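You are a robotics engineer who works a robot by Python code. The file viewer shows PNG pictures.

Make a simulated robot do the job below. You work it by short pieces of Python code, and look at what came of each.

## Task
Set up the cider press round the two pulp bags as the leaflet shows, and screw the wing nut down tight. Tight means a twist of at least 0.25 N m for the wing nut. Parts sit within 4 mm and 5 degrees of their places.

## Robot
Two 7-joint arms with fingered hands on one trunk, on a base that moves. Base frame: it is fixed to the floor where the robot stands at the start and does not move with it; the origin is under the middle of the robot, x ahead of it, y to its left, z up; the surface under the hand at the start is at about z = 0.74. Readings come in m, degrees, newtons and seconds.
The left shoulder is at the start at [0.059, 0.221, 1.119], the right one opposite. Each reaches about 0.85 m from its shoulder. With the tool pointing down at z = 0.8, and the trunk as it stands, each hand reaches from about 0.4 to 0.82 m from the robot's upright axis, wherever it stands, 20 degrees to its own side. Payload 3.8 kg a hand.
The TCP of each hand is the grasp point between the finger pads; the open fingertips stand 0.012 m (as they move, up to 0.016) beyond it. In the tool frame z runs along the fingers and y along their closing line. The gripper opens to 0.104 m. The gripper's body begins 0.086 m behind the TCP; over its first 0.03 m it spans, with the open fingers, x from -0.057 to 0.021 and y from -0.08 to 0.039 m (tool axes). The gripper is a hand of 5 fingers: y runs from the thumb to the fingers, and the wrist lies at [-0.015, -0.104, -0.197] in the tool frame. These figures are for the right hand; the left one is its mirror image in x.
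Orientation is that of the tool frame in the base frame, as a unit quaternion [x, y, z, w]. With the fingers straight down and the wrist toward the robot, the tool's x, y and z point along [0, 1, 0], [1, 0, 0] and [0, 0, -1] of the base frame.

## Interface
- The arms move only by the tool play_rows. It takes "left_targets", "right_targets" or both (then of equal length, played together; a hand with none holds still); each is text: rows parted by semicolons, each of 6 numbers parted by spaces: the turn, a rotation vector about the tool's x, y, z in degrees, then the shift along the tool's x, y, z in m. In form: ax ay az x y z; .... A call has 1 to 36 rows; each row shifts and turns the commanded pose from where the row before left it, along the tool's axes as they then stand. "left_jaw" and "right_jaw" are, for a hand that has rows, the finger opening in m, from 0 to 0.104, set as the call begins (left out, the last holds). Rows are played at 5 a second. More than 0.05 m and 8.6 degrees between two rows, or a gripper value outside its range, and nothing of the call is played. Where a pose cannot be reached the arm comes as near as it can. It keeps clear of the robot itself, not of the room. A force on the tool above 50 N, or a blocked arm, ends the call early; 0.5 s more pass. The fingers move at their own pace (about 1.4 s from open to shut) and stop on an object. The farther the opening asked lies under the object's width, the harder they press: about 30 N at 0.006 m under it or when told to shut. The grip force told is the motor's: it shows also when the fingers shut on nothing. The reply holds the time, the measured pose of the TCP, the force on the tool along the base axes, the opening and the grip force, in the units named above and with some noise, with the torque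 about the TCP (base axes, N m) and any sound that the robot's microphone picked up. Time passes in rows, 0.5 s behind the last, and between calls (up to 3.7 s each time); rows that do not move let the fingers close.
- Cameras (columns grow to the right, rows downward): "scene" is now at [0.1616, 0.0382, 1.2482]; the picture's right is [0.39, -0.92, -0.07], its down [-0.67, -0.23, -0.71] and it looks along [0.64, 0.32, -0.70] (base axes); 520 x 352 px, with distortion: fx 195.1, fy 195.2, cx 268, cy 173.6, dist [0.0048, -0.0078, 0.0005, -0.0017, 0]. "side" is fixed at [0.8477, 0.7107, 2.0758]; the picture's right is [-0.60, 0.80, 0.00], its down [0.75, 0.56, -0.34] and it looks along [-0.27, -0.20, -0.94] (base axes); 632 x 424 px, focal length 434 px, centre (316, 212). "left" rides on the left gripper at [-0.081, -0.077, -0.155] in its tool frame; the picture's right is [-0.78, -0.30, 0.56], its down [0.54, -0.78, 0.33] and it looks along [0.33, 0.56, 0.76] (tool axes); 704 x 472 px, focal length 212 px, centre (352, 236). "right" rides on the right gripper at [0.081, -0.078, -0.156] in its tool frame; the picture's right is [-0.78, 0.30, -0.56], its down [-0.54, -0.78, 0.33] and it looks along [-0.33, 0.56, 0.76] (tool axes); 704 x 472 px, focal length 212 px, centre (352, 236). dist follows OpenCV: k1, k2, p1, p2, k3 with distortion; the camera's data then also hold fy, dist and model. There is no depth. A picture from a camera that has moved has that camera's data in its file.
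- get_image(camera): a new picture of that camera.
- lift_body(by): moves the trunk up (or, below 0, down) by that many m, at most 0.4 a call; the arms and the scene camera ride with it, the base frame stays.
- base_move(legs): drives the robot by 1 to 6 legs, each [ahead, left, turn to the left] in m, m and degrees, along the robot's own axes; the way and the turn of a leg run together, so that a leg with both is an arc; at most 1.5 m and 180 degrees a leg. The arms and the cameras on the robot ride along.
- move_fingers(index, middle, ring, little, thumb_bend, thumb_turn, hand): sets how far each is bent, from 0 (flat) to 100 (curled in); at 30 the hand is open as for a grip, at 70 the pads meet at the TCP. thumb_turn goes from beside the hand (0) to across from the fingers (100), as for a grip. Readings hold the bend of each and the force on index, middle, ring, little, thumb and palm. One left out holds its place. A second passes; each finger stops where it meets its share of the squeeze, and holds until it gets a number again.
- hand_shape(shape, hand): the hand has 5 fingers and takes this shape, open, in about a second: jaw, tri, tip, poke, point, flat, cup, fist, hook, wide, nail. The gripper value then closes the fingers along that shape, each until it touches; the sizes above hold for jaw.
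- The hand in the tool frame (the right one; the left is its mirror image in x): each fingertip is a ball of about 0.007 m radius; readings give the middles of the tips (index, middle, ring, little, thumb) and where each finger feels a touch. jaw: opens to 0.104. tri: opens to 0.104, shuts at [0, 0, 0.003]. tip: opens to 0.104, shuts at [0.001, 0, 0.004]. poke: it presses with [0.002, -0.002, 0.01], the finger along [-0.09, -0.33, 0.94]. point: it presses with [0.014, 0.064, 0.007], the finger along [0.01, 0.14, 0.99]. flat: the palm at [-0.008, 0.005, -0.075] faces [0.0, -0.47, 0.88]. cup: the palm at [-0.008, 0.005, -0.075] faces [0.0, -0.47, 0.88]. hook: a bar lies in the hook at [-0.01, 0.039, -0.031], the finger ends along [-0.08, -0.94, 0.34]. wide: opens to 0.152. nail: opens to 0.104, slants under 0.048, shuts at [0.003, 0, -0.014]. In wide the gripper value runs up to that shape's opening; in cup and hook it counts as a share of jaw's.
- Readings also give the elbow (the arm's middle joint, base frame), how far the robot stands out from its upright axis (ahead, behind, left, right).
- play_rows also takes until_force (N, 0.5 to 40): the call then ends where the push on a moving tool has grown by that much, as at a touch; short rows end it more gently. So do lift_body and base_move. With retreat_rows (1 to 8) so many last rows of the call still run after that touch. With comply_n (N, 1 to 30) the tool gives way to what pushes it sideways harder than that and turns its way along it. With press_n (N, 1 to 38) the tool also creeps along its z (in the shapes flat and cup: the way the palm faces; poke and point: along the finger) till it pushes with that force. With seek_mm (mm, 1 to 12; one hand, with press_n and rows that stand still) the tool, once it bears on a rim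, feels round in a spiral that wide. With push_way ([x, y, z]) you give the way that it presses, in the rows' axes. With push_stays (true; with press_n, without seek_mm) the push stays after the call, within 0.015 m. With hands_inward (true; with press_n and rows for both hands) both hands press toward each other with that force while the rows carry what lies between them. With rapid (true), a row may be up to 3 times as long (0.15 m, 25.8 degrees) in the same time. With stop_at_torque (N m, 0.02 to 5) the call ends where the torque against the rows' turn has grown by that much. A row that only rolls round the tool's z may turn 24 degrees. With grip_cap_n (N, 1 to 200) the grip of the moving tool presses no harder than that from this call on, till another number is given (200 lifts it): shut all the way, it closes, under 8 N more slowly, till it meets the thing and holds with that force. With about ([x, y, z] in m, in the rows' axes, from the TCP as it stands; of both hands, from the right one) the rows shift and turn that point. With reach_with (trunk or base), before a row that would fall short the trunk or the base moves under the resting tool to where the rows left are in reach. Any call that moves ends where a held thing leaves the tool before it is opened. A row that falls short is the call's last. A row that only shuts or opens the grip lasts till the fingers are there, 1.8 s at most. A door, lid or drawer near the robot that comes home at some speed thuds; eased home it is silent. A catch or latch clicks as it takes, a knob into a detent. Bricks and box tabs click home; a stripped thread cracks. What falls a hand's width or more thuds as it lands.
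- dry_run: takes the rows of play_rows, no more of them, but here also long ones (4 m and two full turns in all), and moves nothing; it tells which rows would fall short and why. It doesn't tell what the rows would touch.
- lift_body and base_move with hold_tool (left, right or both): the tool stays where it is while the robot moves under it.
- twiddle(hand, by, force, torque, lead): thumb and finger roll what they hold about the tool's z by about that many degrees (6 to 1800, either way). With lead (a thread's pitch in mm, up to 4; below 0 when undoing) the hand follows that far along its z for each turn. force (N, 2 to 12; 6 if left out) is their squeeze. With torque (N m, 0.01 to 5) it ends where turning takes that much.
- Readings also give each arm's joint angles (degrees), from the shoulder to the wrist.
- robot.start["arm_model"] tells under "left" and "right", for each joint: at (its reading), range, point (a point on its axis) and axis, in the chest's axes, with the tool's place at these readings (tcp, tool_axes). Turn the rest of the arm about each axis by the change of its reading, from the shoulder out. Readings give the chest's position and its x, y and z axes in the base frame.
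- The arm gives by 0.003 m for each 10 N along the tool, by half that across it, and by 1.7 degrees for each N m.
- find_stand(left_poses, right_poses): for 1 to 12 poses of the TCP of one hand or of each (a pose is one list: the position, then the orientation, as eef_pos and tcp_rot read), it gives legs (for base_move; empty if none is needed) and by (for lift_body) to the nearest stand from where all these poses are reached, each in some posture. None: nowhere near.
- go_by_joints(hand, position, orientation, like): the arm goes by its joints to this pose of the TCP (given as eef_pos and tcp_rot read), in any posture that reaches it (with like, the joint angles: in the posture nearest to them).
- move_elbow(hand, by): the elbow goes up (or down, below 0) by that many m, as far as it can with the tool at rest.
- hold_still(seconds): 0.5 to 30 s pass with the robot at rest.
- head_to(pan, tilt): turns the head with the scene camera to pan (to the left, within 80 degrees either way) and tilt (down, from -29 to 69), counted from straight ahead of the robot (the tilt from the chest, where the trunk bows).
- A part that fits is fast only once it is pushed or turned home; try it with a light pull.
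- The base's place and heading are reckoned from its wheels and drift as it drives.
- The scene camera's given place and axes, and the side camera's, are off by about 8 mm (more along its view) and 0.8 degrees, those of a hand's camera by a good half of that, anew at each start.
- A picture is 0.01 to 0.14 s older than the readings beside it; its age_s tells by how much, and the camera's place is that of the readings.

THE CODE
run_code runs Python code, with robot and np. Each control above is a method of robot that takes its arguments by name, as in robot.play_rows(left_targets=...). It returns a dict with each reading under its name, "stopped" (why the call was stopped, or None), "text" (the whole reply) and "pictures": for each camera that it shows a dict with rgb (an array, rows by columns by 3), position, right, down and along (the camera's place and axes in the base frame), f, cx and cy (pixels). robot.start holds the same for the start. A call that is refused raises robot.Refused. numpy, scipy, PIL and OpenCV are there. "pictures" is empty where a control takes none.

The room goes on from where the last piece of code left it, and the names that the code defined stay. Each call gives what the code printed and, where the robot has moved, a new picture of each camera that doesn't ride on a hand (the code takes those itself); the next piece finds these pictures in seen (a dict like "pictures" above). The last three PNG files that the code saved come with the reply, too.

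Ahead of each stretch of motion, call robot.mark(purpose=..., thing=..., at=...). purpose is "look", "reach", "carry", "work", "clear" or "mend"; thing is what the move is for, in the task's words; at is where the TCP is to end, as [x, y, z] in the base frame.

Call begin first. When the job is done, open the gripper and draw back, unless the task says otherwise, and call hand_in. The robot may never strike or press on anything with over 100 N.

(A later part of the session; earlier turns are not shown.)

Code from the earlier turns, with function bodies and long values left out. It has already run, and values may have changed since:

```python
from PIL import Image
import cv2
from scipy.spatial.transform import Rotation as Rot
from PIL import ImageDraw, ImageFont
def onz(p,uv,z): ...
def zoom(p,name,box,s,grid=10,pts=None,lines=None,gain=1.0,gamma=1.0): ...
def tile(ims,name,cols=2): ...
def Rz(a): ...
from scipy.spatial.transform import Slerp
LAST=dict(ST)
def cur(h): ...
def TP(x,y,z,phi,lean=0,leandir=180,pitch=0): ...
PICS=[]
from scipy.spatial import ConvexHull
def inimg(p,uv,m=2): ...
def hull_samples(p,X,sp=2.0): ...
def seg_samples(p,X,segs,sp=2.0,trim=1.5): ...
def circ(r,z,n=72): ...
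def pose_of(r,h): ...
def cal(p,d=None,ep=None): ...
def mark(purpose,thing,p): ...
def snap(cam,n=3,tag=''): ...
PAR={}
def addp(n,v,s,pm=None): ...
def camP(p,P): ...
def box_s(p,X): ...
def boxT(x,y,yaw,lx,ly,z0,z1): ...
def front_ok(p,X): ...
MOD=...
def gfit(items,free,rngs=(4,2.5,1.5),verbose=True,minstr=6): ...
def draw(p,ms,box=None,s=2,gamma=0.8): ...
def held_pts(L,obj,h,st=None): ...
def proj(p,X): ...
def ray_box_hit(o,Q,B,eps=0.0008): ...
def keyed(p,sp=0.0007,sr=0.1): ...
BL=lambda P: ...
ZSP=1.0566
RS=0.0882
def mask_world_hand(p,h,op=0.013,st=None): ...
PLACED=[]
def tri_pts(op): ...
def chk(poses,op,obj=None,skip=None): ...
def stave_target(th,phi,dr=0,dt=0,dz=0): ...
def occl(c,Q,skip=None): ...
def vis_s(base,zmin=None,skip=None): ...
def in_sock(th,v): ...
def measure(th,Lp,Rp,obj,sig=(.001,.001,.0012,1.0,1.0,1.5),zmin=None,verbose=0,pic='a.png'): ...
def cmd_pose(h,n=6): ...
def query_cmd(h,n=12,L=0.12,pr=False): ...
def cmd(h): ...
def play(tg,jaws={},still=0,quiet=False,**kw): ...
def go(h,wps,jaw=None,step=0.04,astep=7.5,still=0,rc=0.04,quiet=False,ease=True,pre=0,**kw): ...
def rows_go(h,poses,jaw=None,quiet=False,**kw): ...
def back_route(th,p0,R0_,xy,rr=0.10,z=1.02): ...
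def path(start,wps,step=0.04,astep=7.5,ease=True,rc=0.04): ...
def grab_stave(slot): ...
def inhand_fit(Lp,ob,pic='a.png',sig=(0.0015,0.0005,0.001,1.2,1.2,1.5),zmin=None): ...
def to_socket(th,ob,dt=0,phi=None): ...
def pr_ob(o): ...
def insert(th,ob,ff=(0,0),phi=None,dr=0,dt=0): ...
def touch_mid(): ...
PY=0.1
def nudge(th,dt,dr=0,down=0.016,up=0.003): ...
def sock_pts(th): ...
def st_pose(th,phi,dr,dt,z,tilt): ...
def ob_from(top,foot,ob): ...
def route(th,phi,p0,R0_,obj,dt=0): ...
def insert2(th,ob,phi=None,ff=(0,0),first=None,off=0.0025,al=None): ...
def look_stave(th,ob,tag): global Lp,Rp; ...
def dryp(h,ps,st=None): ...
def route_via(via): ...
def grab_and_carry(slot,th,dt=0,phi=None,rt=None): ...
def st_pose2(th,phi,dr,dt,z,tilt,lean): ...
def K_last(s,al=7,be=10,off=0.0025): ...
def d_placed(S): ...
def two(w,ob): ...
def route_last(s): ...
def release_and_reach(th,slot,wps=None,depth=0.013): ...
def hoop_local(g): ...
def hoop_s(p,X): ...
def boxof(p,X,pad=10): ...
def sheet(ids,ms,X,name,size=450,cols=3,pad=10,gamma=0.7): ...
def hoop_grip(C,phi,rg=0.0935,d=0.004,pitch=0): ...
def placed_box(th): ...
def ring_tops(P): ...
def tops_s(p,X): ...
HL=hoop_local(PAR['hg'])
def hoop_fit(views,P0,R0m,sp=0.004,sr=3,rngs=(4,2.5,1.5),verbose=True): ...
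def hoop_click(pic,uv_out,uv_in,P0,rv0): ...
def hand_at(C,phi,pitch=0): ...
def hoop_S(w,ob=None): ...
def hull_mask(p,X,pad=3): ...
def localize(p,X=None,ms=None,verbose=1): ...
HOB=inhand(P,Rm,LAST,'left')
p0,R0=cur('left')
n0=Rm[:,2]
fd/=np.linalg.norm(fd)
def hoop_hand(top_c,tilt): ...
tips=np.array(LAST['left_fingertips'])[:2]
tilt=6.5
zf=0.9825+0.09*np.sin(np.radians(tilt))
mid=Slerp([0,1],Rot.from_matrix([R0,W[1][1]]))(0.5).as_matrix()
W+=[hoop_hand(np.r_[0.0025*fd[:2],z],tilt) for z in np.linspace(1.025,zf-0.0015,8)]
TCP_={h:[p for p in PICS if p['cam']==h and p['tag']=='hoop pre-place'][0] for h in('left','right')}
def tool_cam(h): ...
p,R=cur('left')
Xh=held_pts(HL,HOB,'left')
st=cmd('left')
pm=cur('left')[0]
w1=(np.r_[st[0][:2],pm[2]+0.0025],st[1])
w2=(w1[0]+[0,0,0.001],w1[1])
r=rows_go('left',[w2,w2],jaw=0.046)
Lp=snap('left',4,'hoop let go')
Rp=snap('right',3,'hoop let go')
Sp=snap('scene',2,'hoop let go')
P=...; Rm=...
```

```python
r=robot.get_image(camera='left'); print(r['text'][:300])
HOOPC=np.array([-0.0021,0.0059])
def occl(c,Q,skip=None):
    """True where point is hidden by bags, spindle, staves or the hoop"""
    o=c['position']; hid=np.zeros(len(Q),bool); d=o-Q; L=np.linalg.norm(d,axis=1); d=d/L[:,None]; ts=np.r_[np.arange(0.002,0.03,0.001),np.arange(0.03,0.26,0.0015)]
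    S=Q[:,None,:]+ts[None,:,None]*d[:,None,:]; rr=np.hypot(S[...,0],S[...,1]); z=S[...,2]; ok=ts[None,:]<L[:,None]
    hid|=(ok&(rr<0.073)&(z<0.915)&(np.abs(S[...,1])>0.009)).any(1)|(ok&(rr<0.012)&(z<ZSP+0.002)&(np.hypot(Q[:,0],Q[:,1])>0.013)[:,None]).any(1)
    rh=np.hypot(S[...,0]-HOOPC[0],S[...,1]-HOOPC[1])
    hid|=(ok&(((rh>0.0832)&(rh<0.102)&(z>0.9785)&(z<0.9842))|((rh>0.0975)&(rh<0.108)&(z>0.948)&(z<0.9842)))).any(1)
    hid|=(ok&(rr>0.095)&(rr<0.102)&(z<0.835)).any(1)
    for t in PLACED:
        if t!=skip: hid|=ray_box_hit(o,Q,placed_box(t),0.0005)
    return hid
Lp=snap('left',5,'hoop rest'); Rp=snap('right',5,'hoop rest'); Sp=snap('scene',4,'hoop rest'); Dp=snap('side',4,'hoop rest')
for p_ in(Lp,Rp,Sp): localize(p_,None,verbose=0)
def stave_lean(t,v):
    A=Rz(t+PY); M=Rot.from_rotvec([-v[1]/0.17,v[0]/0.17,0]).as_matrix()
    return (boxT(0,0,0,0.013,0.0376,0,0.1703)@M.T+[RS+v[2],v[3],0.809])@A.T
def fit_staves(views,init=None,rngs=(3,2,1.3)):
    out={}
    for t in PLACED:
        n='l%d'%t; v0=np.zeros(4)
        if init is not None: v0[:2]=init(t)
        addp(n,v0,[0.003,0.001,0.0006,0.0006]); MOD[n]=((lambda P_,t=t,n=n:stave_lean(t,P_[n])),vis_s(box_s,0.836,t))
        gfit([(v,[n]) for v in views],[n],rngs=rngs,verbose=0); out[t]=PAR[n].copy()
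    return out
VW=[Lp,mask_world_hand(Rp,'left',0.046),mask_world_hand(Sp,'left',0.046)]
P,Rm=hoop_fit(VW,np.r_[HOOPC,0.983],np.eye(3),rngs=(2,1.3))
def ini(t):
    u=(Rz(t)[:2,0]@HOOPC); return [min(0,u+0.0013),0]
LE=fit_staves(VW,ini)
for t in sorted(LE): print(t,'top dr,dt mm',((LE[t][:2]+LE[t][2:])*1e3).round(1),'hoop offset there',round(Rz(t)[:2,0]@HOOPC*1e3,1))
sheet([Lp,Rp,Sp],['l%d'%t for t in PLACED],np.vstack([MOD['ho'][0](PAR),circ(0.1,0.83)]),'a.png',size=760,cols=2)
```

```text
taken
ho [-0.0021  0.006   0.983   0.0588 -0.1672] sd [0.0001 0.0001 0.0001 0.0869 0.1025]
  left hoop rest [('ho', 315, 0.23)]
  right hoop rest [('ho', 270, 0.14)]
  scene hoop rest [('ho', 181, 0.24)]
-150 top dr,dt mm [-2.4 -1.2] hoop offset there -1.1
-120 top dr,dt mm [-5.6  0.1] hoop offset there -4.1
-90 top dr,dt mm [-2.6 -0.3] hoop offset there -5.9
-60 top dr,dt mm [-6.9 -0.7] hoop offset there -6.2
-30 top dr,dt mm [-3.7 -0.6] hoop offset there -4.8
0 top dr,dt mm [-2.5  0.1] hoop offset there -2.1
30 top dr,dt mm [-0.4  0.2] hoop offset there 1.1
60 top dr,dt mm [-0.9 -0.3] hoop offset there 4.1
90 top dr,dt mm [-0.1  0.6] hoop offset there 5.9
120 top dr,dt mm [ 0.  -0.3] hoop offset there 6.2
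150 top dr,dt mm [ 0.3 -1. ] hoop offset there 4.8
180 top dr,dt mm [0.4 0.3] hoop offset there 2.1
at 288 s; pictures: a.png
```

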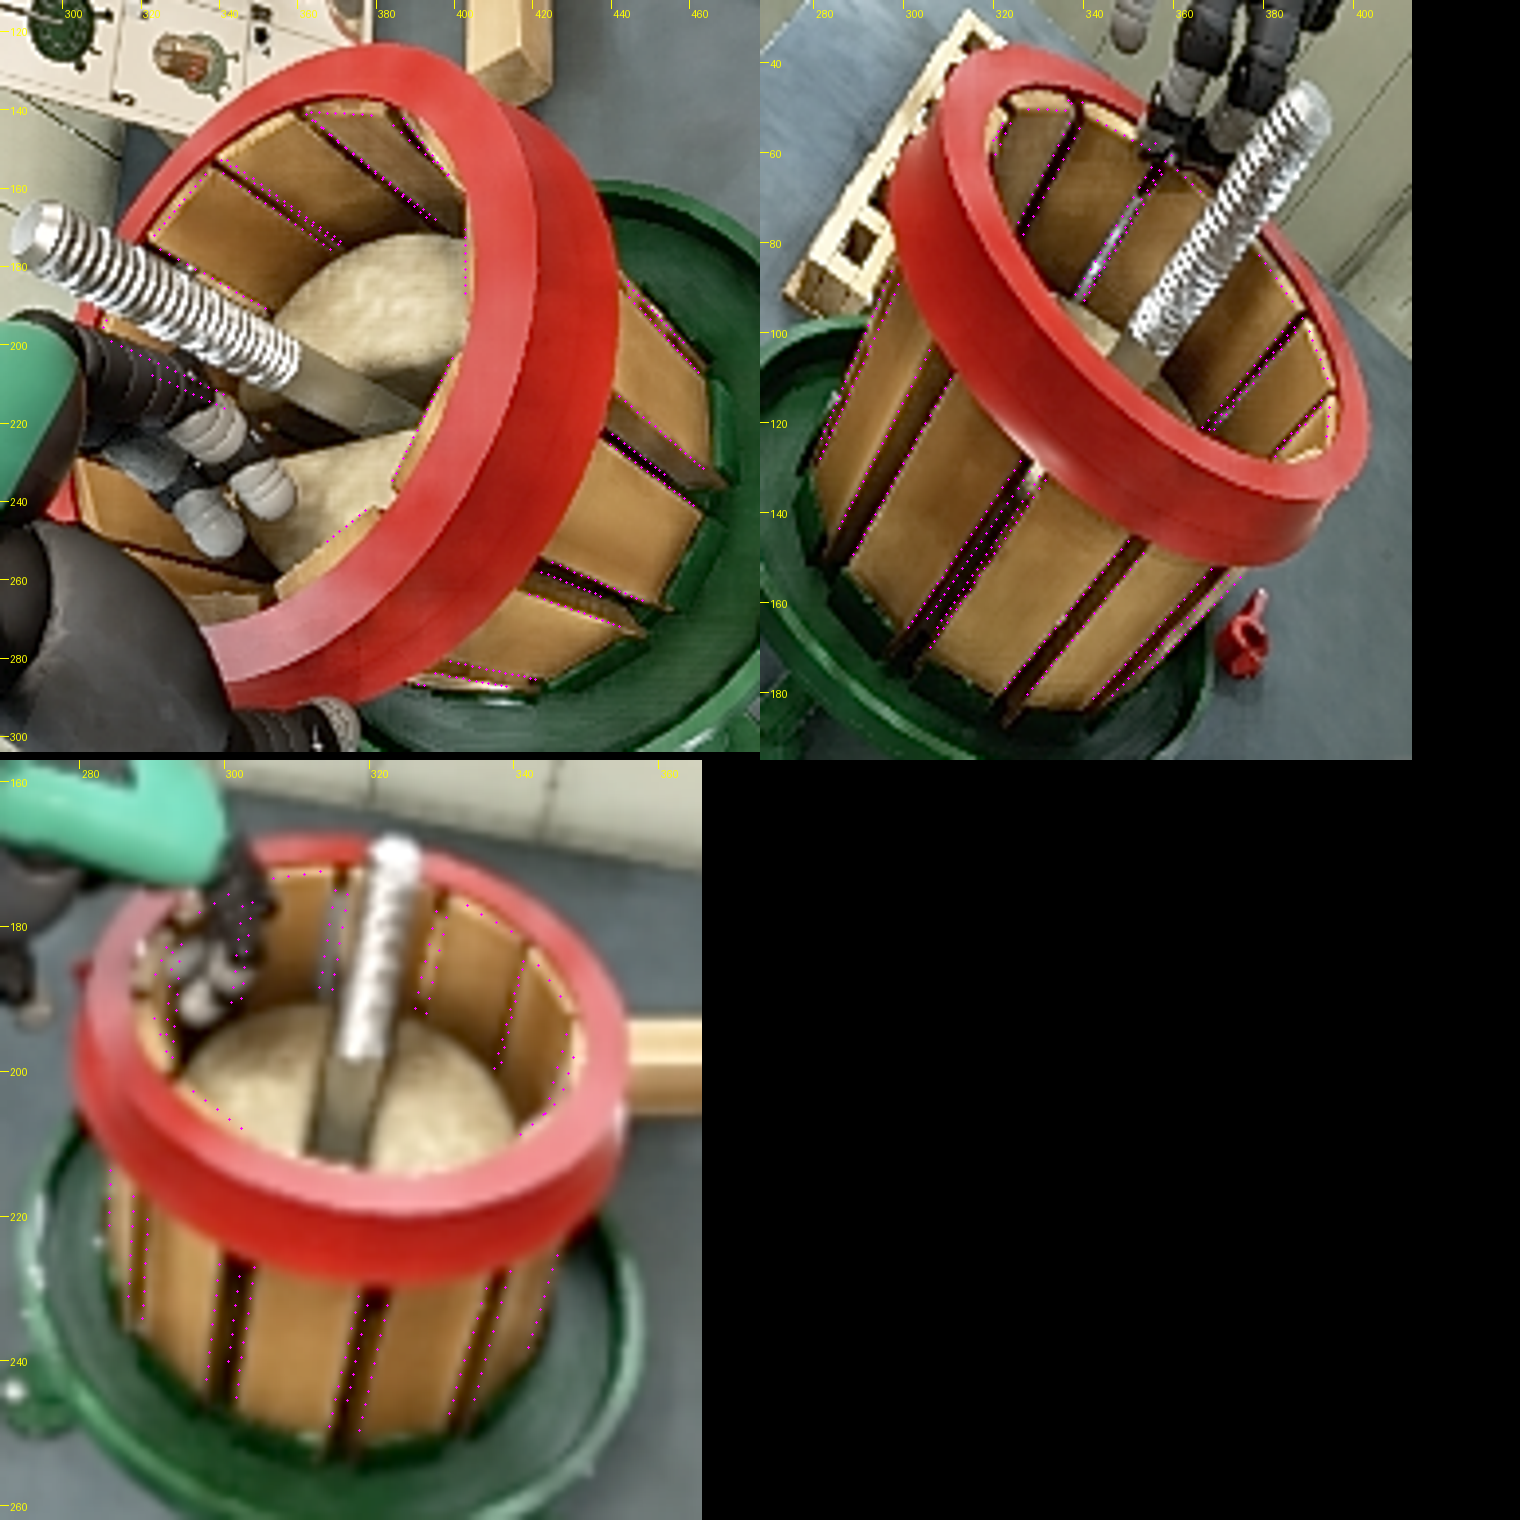

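```python
a=106; g=TP(*(Rz(a)@[0.094,0,0.973]),a-180)
mark('mend','hoop',g[0])
mid=(np.r_[g[0][:2],0.988],g[1])
ps=path(cmd('left'),[mid,g],0.01,6,rc=0.004,ease=False); print(len(ps),chk(ps,0.046),dryp('left',ps))
r=rows_go('left',ps)
r=rows_go('left',[g],jaw=0.0,grip_cap_n=8); print(r['left_fingertips'],r['left_touch'])
def look3(tag,n=3):
    global Lp,Rp,Sp
    Lp=snap('left',n,tag); Rp=snap('right',n,tag); Sp=snap('scene',n,tag)
    for p_ in(Lp,Rp,Sp): localize(p_,None,verbose=0)
    wl,wr=LAST['left_gripper_width'],LAST['right_gripper_width']
    return [mask_world_hand(Lp,'right',wr),mask_world_hand(Rp,'left',wl),mask_world_hand(mask_world_hand(Sp,'left',wl),'right',wr)]
VW=look3('hoop pinch')
P,Rm=hoop_fit(VW,np.r_[HOOPC*0.5,0.983],np.eye(3),rngs=(4,2,1.3)); HOOPC=P[:2].copy()
LE=fit_staves(VW,ini)
print({t:((LE[t][:2]+LE[t][2:])*1e3).round(1).tolist() for t in sorted(LE)})
sheet([Lp,Rp],['ho']+['l%d'%t for t in PLACED],np.vstack([MOD['ho'][0](PAR),circ(0.1,0.83)]),'a.png',size=760,cols=2)
```

```text
5 [0.037 0.045 0.127 0.009 1.    0.335] every row is in reach
left T [-0.0277  0.0905  0.9732] phi -73.9 z [ 0.    -0.004 -1.   ] F [-0.1  0.6 -0.1] M [ 0.    0.   -0.02] w 0.0473 g 0.1
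   q [47.5, 45.6, -37.2, 98.0, 83.0, -77.9, -36.9] ff [0.1, 0.0, 0.0, 0.1, 0.0, 0.0] bend [52.0, 52.0, 95.0, 96.0, 50.0, 100.0] elbow [-0.314  0.362  1.083]
t 289.1 | left joints allow a turn about the tool's z of: [140.0, -190.0]
   err mm [-1.8  0.1  0.2] deg [-0.23 -0.01  0.12]
left T [-0.0275  0.09    0.9731] phi -73.9 z [ 0.    -0.004 -1.   ] F [ 0.1 -1.2  2.2] M [-0.01  0.04  0.02] w 0.0161 g 8.1
   q [47.5, 45.6, -37.2, 98.0, 82.9, -77.8, -36.9] ff [3.6, 3.3, 0.0, 0.1, 6.4, 0.1] bend [64.0, 65.0, 100.0, 100.0, 64.0, 100.0] elbow [-0.314  0.362  1.083]
t 295.1 | left joints allow a turn about the tool's z of: [140.0, -190.0]
   err mm [-1.6 -0.3  0.1] deg [-0.23 -0.01  0.12]
[[-0.0089, 0.0146, 0.004], [0.0086, 0.0152, 0.0034], [0.0258, -0.0054, -0.0659], [0.0374, -0.0059, -0.0699], [0.0, -0.0148, 0.0025]] [[-0.0097, 0.01, 0.0037], [0.0105, 0.0106, 0.0025], None, None, [0.0003, -0.0085, 0.0029]]
ho [-0.0005  0.0025  0.9834 -0.0338 -0.1231] sd [0.0001 0.0001 0.0001 0.0871 0.1025]
  left hoop pinch [('ho', 310, 0.21)]
  right hoop pinch [('ho', 255, 0.14)]
  scene hoop pinch [('ho', 164, 0.21)]
{-150: [-0.6, -1.0], -120: [-4.0, 2.3], -90: [-0.7, 0.6], -60: [-1.6, -0.9], -30: [-1.3, 0.0], 0: [-0.6, 0.1], 30: [-0.9, -0.1], 60: [-1.0, -0.7], 90: [2.9, 0.9], 120: [2.0, 0.4], 150: [-0.2, -1.0], 180: [0.3, 0.5]}
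at 299 s; pictures: scene, side, a.png
```

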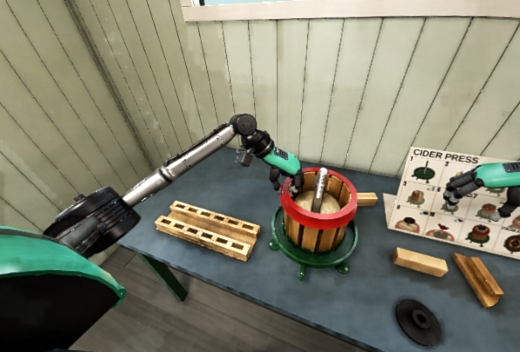

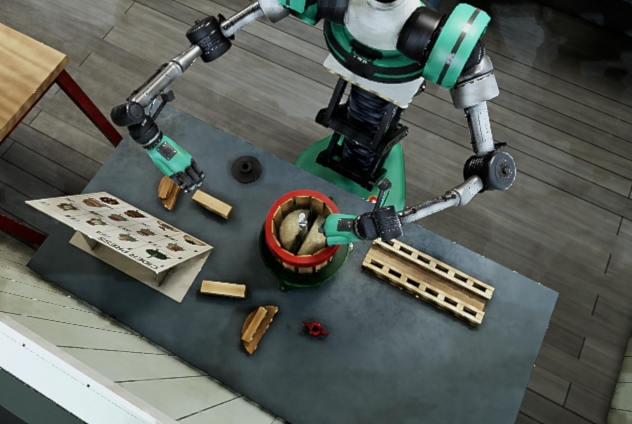

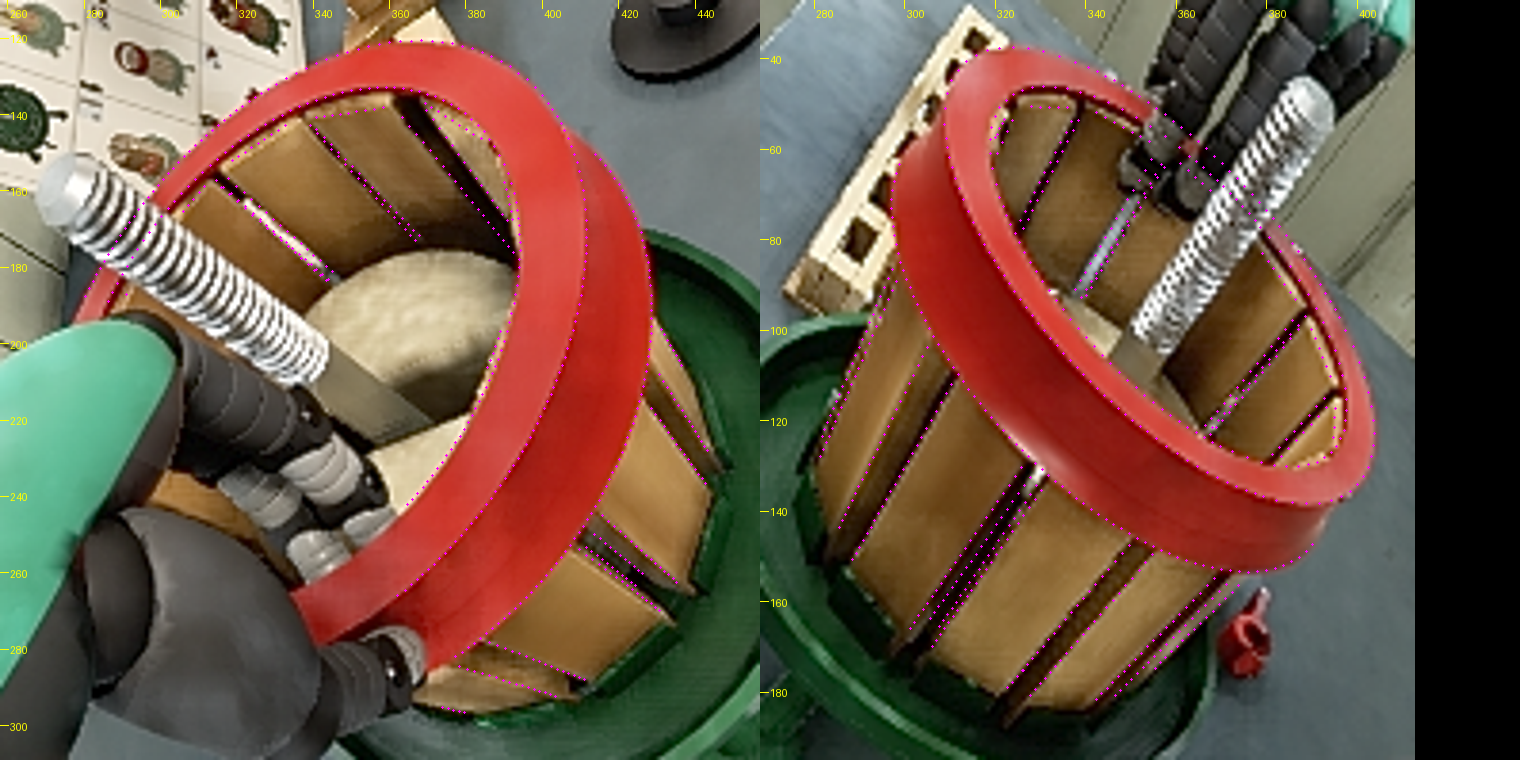

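```python
st=cmd('left'); w=(st[0]+[0.0006,-0.0027,0],st[1])
r=rows_go('left',[w])
VW=look3('hoop centred')
P,Rm=hoop_fit(VW,np.r_[0,0,0.983],np.eye(3),rngs=(3,2,1.3)); HOOPC=P[:2].copy()
LE=fit_staves(VW,None)
print({t:((LE[t][:2]+LE[t][2:])*1e3).round(1).tolist() for t in sorted(LE)})
sheet([Lp,Rp],['ho']+['l%d'%t for t in PLACED],np.vstack([MOD['ho'][0](PAR),circ(0.1,0.83)]),'a.png',size=760,cols=2)
```

```text
left T [-0.0239  0.0884  0.9725] phi -73.9 z [ 0.    -0.002 -1.   ] F [-0.7  0.5  1.6] M [-0.02 -0.04  0.01] w 0.016 g 8.7
   q [47.7, 45.3, -37.4, 97.8, 82.7, -77.9, -36.7] ff [3.4, 3.1, 0.0, 0.1, 6.3, 0.0] bend [64.0, 65.0, 100.0, 100.0, 64.0, 100.0] elbow [-0.311  0.359  1.083]
t 301.1 | left joints allow a turn about the tool's z of: [140.0, -190.0]
   err mm [ 1.4  0.7 -0.5] deg [-0.11 -0.01  0.12]
ho [-0.0002  0.0009  0.9834 -0.0549 -0.1768] sd [0.0001 0.0001 0.0001 0.0871 0.1046]
  left hoop centred [('ho', 309, 0.22)]
  right hoop centred [('ho', 254, 0.12)]
  scene hoop centred [('ho', 164, 0.27)]
{-150: [-0.4, -0.9], -120: [-3.0, 2.7], -90: [0.9, 0.8], -60: [-0.1, -0.8], -30: [-0.3, -0.2], 0: [-0.6, 0.2], 30: [3.4, 0.3], 60: [-0.2, -0.4], 90: [1.5, 0.5], 120: [0.1, -0.2], 150: [0.1, -1.1], 180: [-0.1, 0.3]}
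at 304 s; pictures: scene, side, a.png
```

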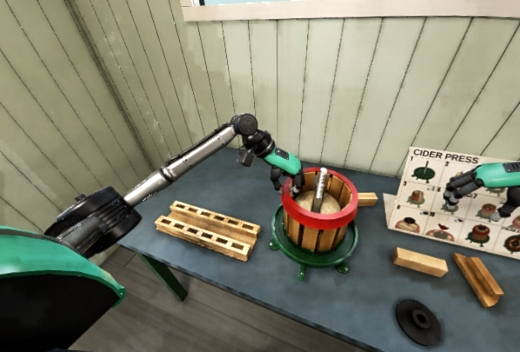

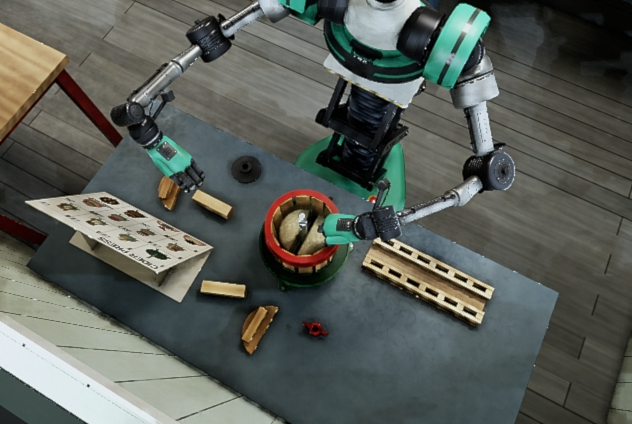

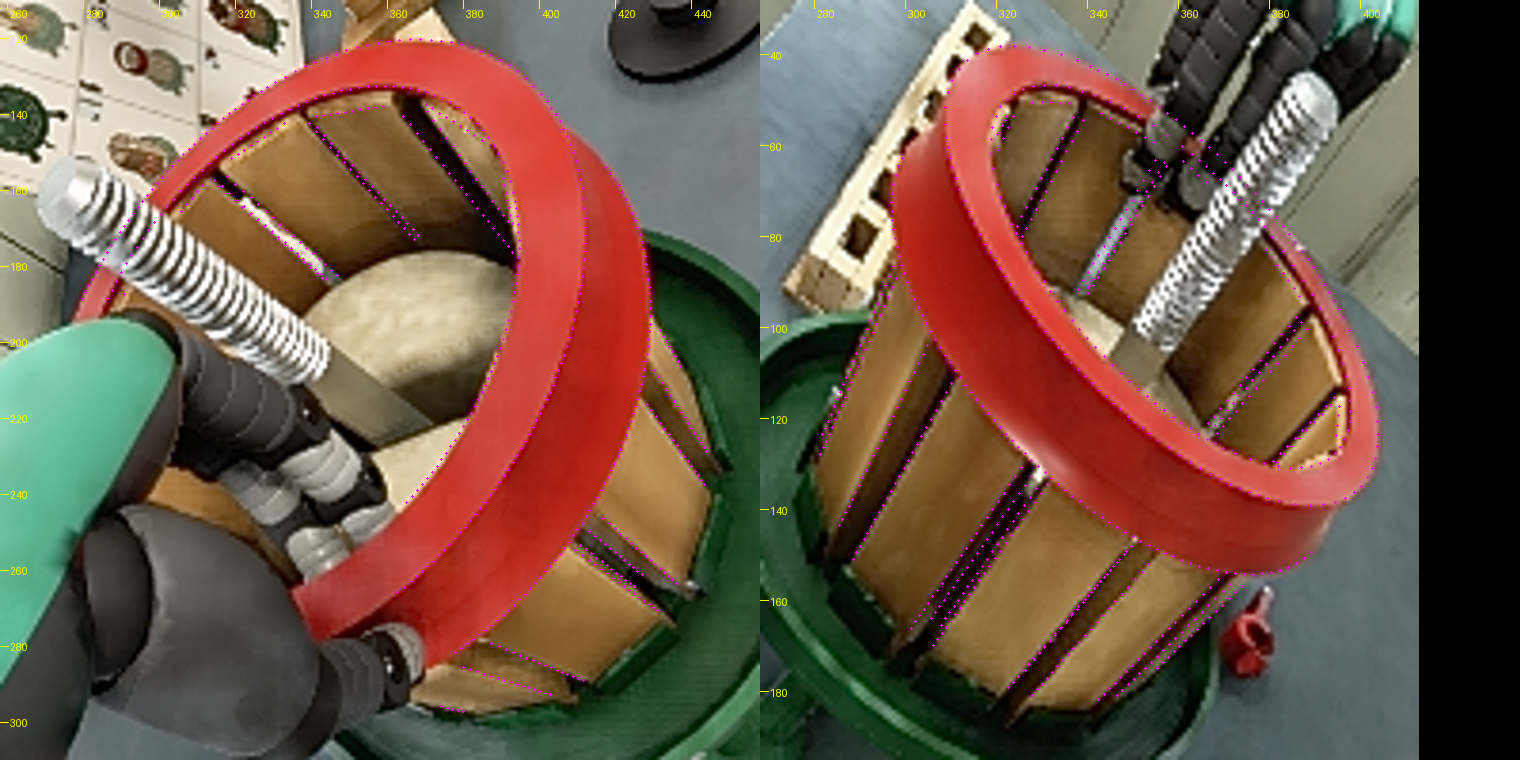

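```python
def find_views(C,rad,top=9,minz=0.05,cams=('left','right','scene')):
    cand=[]
    for i,p in enumerate(PICS):
        if p['cam'] not in cams: continue
        try: c=camP(p,PAR)
        except Exception: continue
        if (C-c['position'])@c['along']<minz: continue
        X=circ(rad,0,16)+C
        if not front_ok(c,X).all(): continue
        uv=proj(c,X); ok=inimg(dict(c,mask=p.get('mask')),np.vstack([uv,proj(c,C[None])]))
        if ok.mean()<0.75: continue
        if occl(c,C[None]+0)[0] and p['state']['time_s']>60: continue
        cand.append((ConvexHull(uv).volume*ok.mean(),i,p['cam'],p['tag'],c['position'].round(2)))
    cand.sort(key=lambda a:-a[0]); out=[]
    for a in cand:
        if all(np.linalg.norm(a[4]-b[4])>0.06 for b in out): out.append(a)
    for a in out[:top]: print(round(a[0]),a[1:])
    return [a[1] for a in out[:top]]
CF=np.array([0.285,-0.02,0.765]); CR=np.array([0.028,-0.497,0.765])
idF=find_views(CF,0.06); print(); idR=find_views(CR,0.06,6)
sheet(idF,[],np.vstack([circ(0.085,-0.025,16),circ(0.07,0.02,16)])+CF,'a.png'); sheet(idR,[],np.vstack([circ(0.085,-0.025,16),circ(0.07,0.02,16)])+CR,'b.png')
```

```text
7666 (95, 'left', 'st5in', array([ 0.07, -0.04,  1.13]))
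4946 (93, 'left', 'st5pre', array([ 0.03, -0.02,  1.17]))
2547 (66, 'left', 'pre2', array([-0.14,  0.2 ,  1.07]))
1935 (68, 'left', 'st2lift', array([-0.14,  0.2 ,  1.18]))
1931 (76, 'left', 'st3in', array([-0.  , -0.08,  1.13]))
1680 (40, 'right', 'bag2 over pocket', array([-0.18, -0.03,  1.02]))
1650 (115, 'left', 'st10in', array([-0.11, -0.16,  1.13]))
1375 (113, 'left', 'st10pre', array([-0.14, -0.12,  1.18]))
1320 (48, 'left', '', array([-0.31,  0.29,  1.5 ]))

18339 (3, 'right', 'pre bag1', array([-0.03, -0.58,  1.05]))
11432 (0, 'right', 'leaflet', array([-0.09, -0.57,  1.13]))
6911 (58, 'right', '', array([-0.07, -0.4 ,  1.17]))
6010 (72, 'left', 'st2in', array([-0.04, -0.07,  1.13]))
2776 (19, 'left', '', array([-0.32, -0.1 ,  1.18]))
1332 (139, 'scene', 'hoop pre-place', array([-0.41, -0.01,  1.37]))
at 304 s; pictures: a.png, b.png
```

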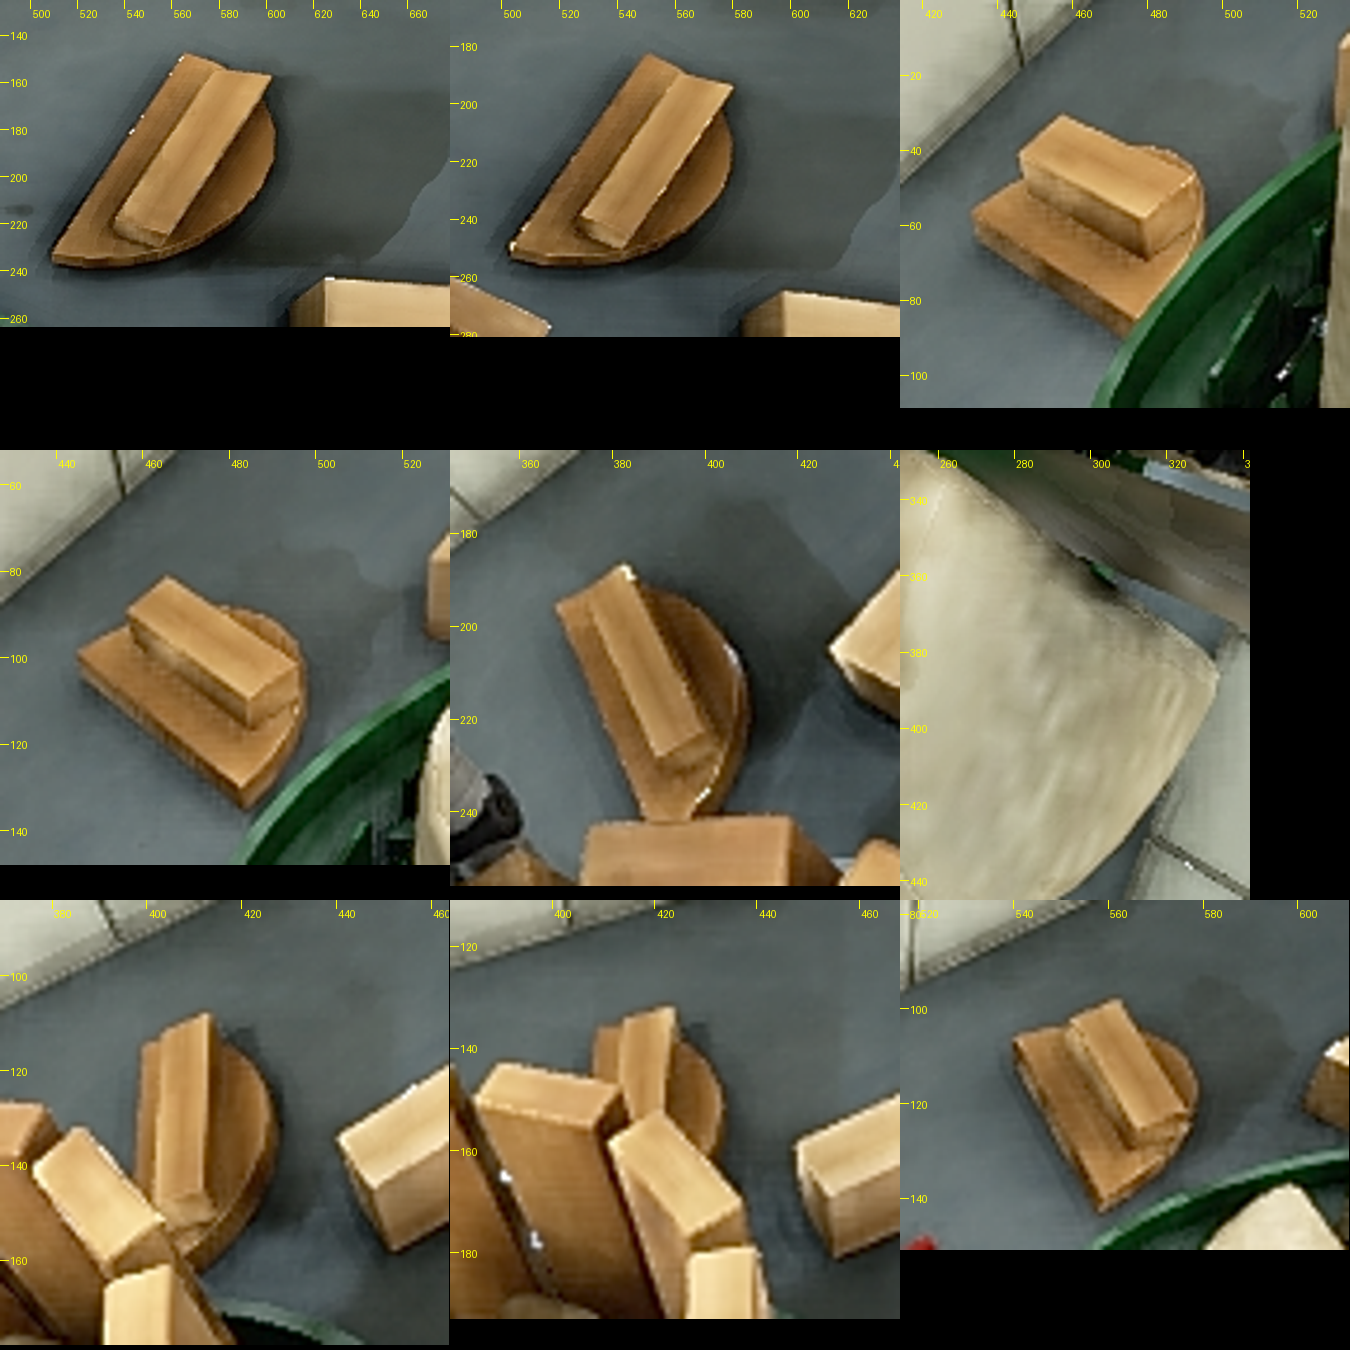

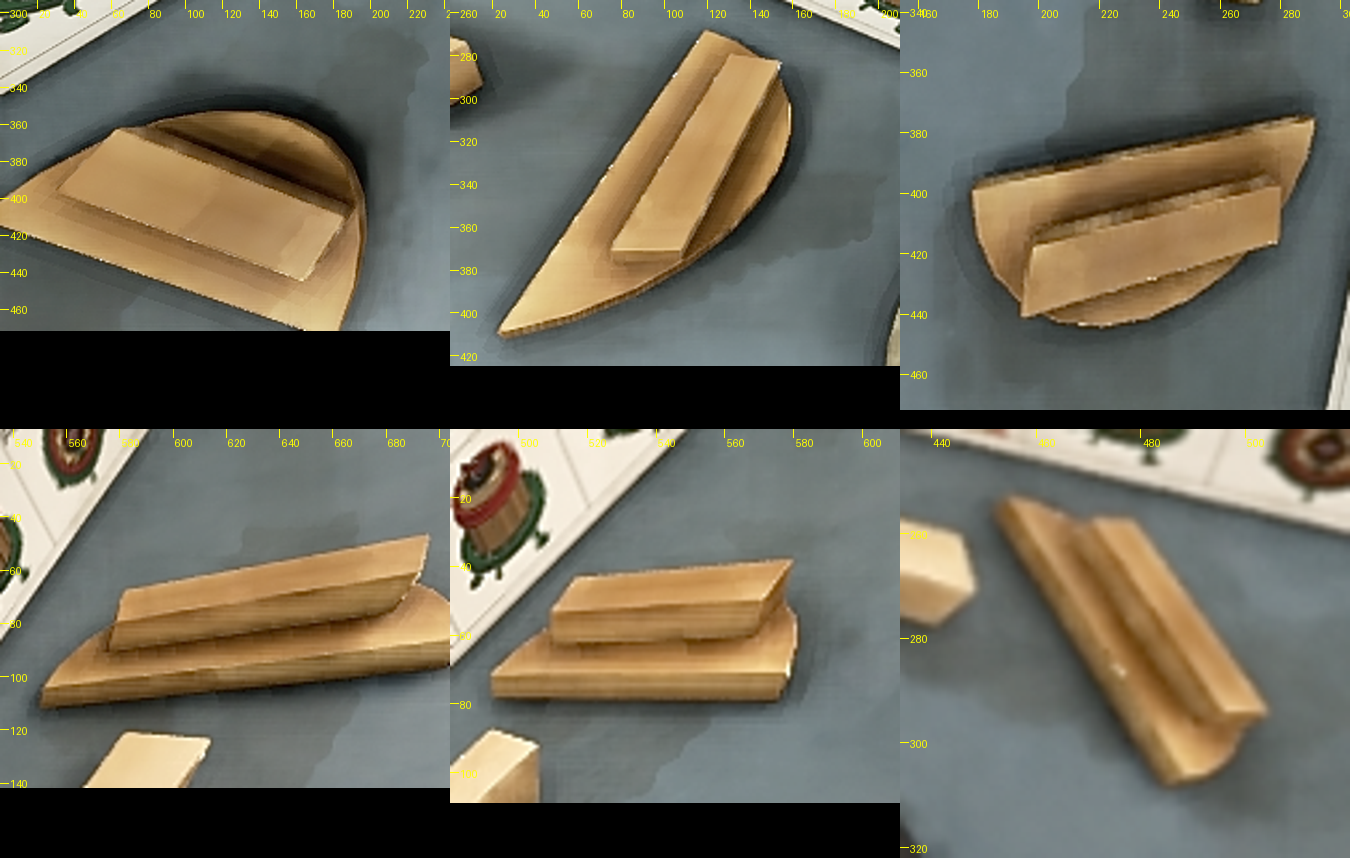

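```python
NP=25
def plate_local(g):
    Rp,d0,tp,cy,cl,cw,ch=g; a=np.linspace(-np.pi+np.arcsin(d0/Rp),-np.arcsin(d0/Rp),NP); arc=Rp*np.c_[np.cos(a),np.sin(a)]
    return np.vstack([np.c_[arc,np.zeros(NP)],np.c_[arc,np.full(NP,tp)],boxT(0,-cy,0,cl,cw,tp,tp+ch)])
def plate_s(p,X):
    o=p['position']; B=X[2*NP:]
    i,j,t=hull_samples(p,X[:2*NP]); a,b,c=seg_samples(p,X,[(NP+k,NP+k+1) for k in range(NP-1)],trim=0); d,e,f_=seg_samples(p,X,[(NP,2*NP-1)])
    i,j,t=np.r_[i,a,d],np.r_[j,b,e],np.r_[t,c,f_]; Q=X[i]*(1-t[:,None])+X[j]*t[:,None]
    hull=ConvexHull(proj(p,B)); uv=proj(p,Q); k=(uv@hull.equations[:,:2].T+hull.equations[:,2]).max(1)>1.0
    g,h,u=box_s(p,B)
    return np.r_[i[k],g+2*NP],np.r_[j[k],h+2*NP],np.r_[t[k],u]
def init_plate(i,ua,ub):
    c=camP(PICS[i],PAR); a=onz(c,np.array(ua,float),0.7397+0.014); b=onz(c,np.array(ub,float),0.7397+0.014); m=(a+b)/2; d=b-a
    yaw=np.degrees(np.arctan2(d[1],d[0])); print('chord',np.linalg.norm(d),m,yaw); return np.r_[(m+Rz(yaw)@[0,0.012,0])[:2],yaw]
addp('pf',init_plate(95,(509,232),(566,148)),[0.003,0.003,2]); addp('pr',init_plate(58,(178,399),(291,376)),[0.003,0.003,2])
for i,us in((95,[(536,217),(558,225),(602,157),(579,155)]),(58,[(198,417),(280,398),(279,416),(194,441)])):
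    v=PAR['pf' if i==95 else 'pr']
    for z in(0.772,0.776,0.78): print(i,z,[((Rz(v[2]).T@(onz(camP(PICS[i],PAR),np.array(u,float),z)-np.r_[v[:2],0]))[:2]*1e3).round().tolist() for u in us])
addp('pg',[0.077,0.012,0.014,0.046,0.1,0.023,0.02],[0.002,0.002,0.003,0.003,0.003,0.002,0.003])
for n in('pf','pr'): MOD[n]=((lambda P_,n=n:plate_local(P_['pg'])@Rz(P_[n][2]).T+[P_[n][0],P_[n][1],0.7397]),plate_s)
sheet([95,68,48,58,0,72],['pf','pr'],None,'a.png') if False else None
ims=[]
for i,n in((95,'pf'),(68,'pf'),(48,'pf'),(58,'pr'),(0,'pr'),(72,'pr')):
    b=boxof(PICS[i],MOD[n][0](PAR)); ims.append(draw(PICS[i],[n],b,450/max(b[2]-b[0],b[3]-b[1])))
tile(ims,'a.png',3)
```

```text
chord 0.15164537034447964 [0.279  0.0161 0.7537] -1.5581139115651026
chord 0.15262334335597622 [ 0.0184 -0.4666  0.7537] 14.813932114302721
95 0.772 [[-49.0, -32.0], [-50.0, -57.0], [55.0, -55.0], [54.0, -33.0]]
95 0.776 [[-50.0, -33.0], [-52.0, -57.0], [53.0, -55.0], [51.0, -33.0]]
95 0.78 [[-52.0, -33.0], [-54.0, -57.0], [50.0, -55.0], [48.0, -34.0]]
58 0.772 [[-51.0, -33.0], [54.0, -35.0], [53.0, -57.0], [-51.0, -57.0]]
58 0.776 [[-51.0, -32.0], [52.0, -34.0], [52.0, -56.0], [-52.0, -56.0]]
58 0.78 [[-52.0, -31.0], [51.0, -32.0], [51.0, -55.0], [-52.0, -54.0]]
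at 304 s; pictures: a.png
```

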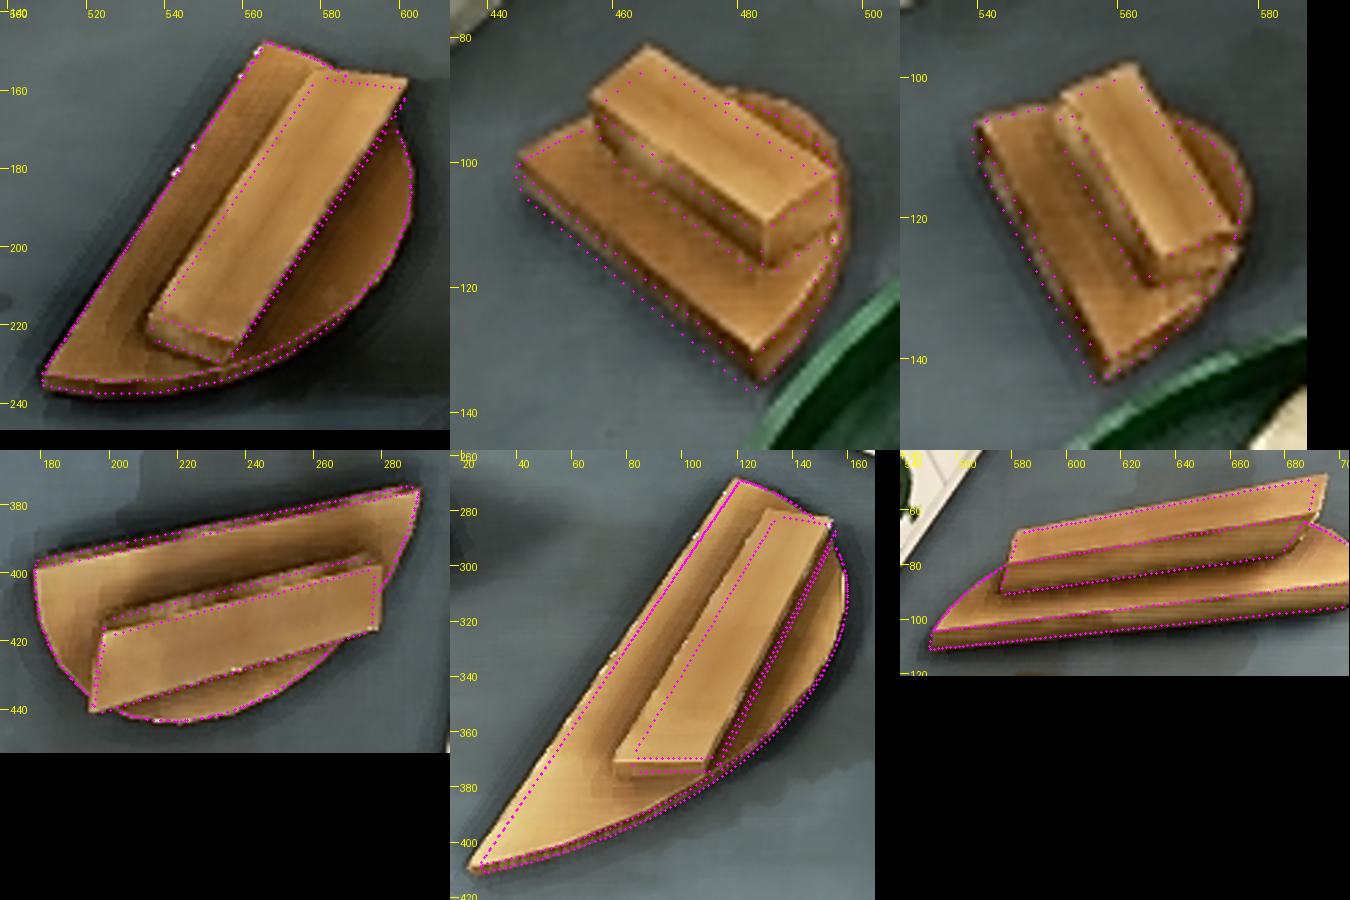

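```python
addp('pg',[0.077,0.012,0.014,0.0445,0.104,0.0235,0.021],[0.002,0.002,0.002,0.002,0.002,0.0015,0.002])
vf=[95,93,68,48,76]; vr=[58,72,19,3,0]
iR=[i for i,p in enumerate(PICS) if p['tag']=='basket'][0]; vr.append(iR)
iH=[i for i,p in enumerate(PICS) if p['tag']=='hoop pre' and p['cam']=='left'][0]; vf.append(iH)
for i in vf+vr: keyed(PICS[i])
gfit([(PICS[i],['pf']) for i in vf]+[(PICS[i],['pr']) for i in vr],['pg','pf','pr'],rngs=(3,2,1.3),verbose=2)
ims=[]
for i,n in((95,'pf'),(68,'pf'),(iH,'pf'),(58,'pr'),(0,'pr'),(72,'pr')):
    b=boxof(PICS[i],MOD[n][0](PAR)); ims.append(draw(PICS[i],[n],b,450/max(b[2]-b[0],b[3]-b[1])))
tile(ims,'a.png',3); print(PAR['blk'],PAR['A'],PAR['B'],PAR['bag1'],PAR['bag2'])
```

```text
pg [0.0767 0.0113 0.0168 0.0435 0.1033 0.0233 0.0218] sd [0.0001 0.0001 0.0001 0.0001 0.0002 0.0001 0.0001]
pf [ 0.2774  0.0269 -1.1242] sd [0.0001 0.0001 0.0953]
pr [ 0.0145 -0.4544 14.8209] sd [0.0001 0.0001 0.0429]
  left st5in [('pf', 393, 0.35)]
  left st5pre [('pf', 275, 0.17)]
  left st2lift [('pf', 178, 1.02)]
  left  [('pf', 135, 0.43)]
  left st3in [('pf', 184, 0.2)]
  left hoop pre [('pf', 258, 0.62)]
  right  [('pr', 398, 0.7)]
  left st2in [('pr', 386, 0.34)]
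  left  [('pr', 240, 0.36)]
  right pre bag1 [('pr', 686, 0.17)]
  right leaflet [('pr', 576, 0.54)]
  right basket [('pr', 391, 0.32)]
[0.0338 0.1294 0.0426] [ 0.0161 -0.3288 -0.0125] [ 0.2321 -0.1519 21.2292] [  0.0009  -0.0116   0.8133   0.057   -0.145  180.7355] [-0.0015  0.0122  0.8133  0.1092 -0.0169 -0.4902]
at 304 s; pictures: a.png
```

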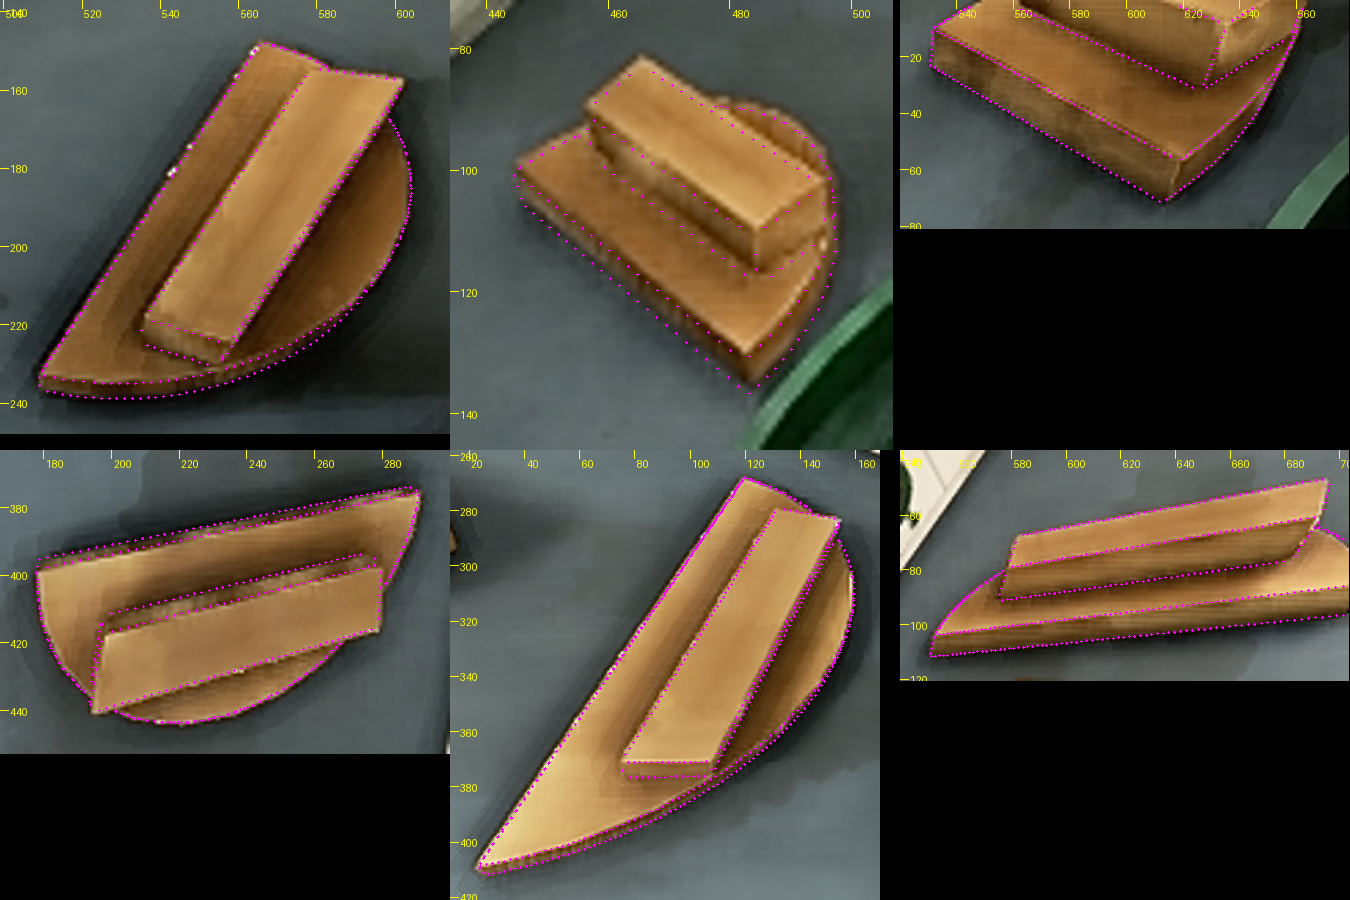

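```python
def hand_overlay(p,h,S,box=None,size=700):
    c=camP(p,PAR); w=pose_of(p['state'],h); W=S[:,:3]@w[1].T+w[0]; uv=proj(c,W); dd=(W-c['position'])@c['along']
    near=S[:,2]>-0.12; H_,W_=p['rgb'].shape[:2]
    box=box or [int(max(0,uv[near,0].min()-20)),int(max(0,uv[near,1].min()-15)),int(min(W_,uv[near,0].max()+20)),int(min(H_,uv[near,1].max()+15))]
    s=size/max(box[2]-box[0],box[3]-box[1]); im=zoom(p,None,box,s,20,gamma=0.55); d=ImageDraw.Draw(im)
    m=np.zeros((im.height,im.width),np.uint8); sph=np.random.RandomState(0).randn(200,3); sph/=np.linalg.norm(sph,axis=1)[:,None]
    for q,r_ in zip(W,S[:,3]):
        if (q-c['position'])@c['along']<r_+0.02: continue
        u=(proj(c,q+sph*r_)-box[:2])*s; cv2.fillPoly(m,[cv2.convexHull(np.clip(u,-5000,5000).astype(np.int32))],1)
    a=np.array(im); a[cv2.morphologyEx(m,cv2.MORPH_GRADIENT,np.ones((2,2),np.uint8))>0]=(255,0,255); return Image.fromarray(a)
def bytag(tag,cam): return [p for p in PICS if p['tag']==tag and p['cam']==cam][-1]
ps_=[bytag('st3pre','right'),bytag('st2in','right'),bytag('st3in','right'),bytag('st4in','right')]
tile([hand_overlay(p,'left',tri_pts(p['state']['left_gripper_width'])) for p in ps_],'a.png',2)
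```

```text
at 304 s; pictures: a.png
```

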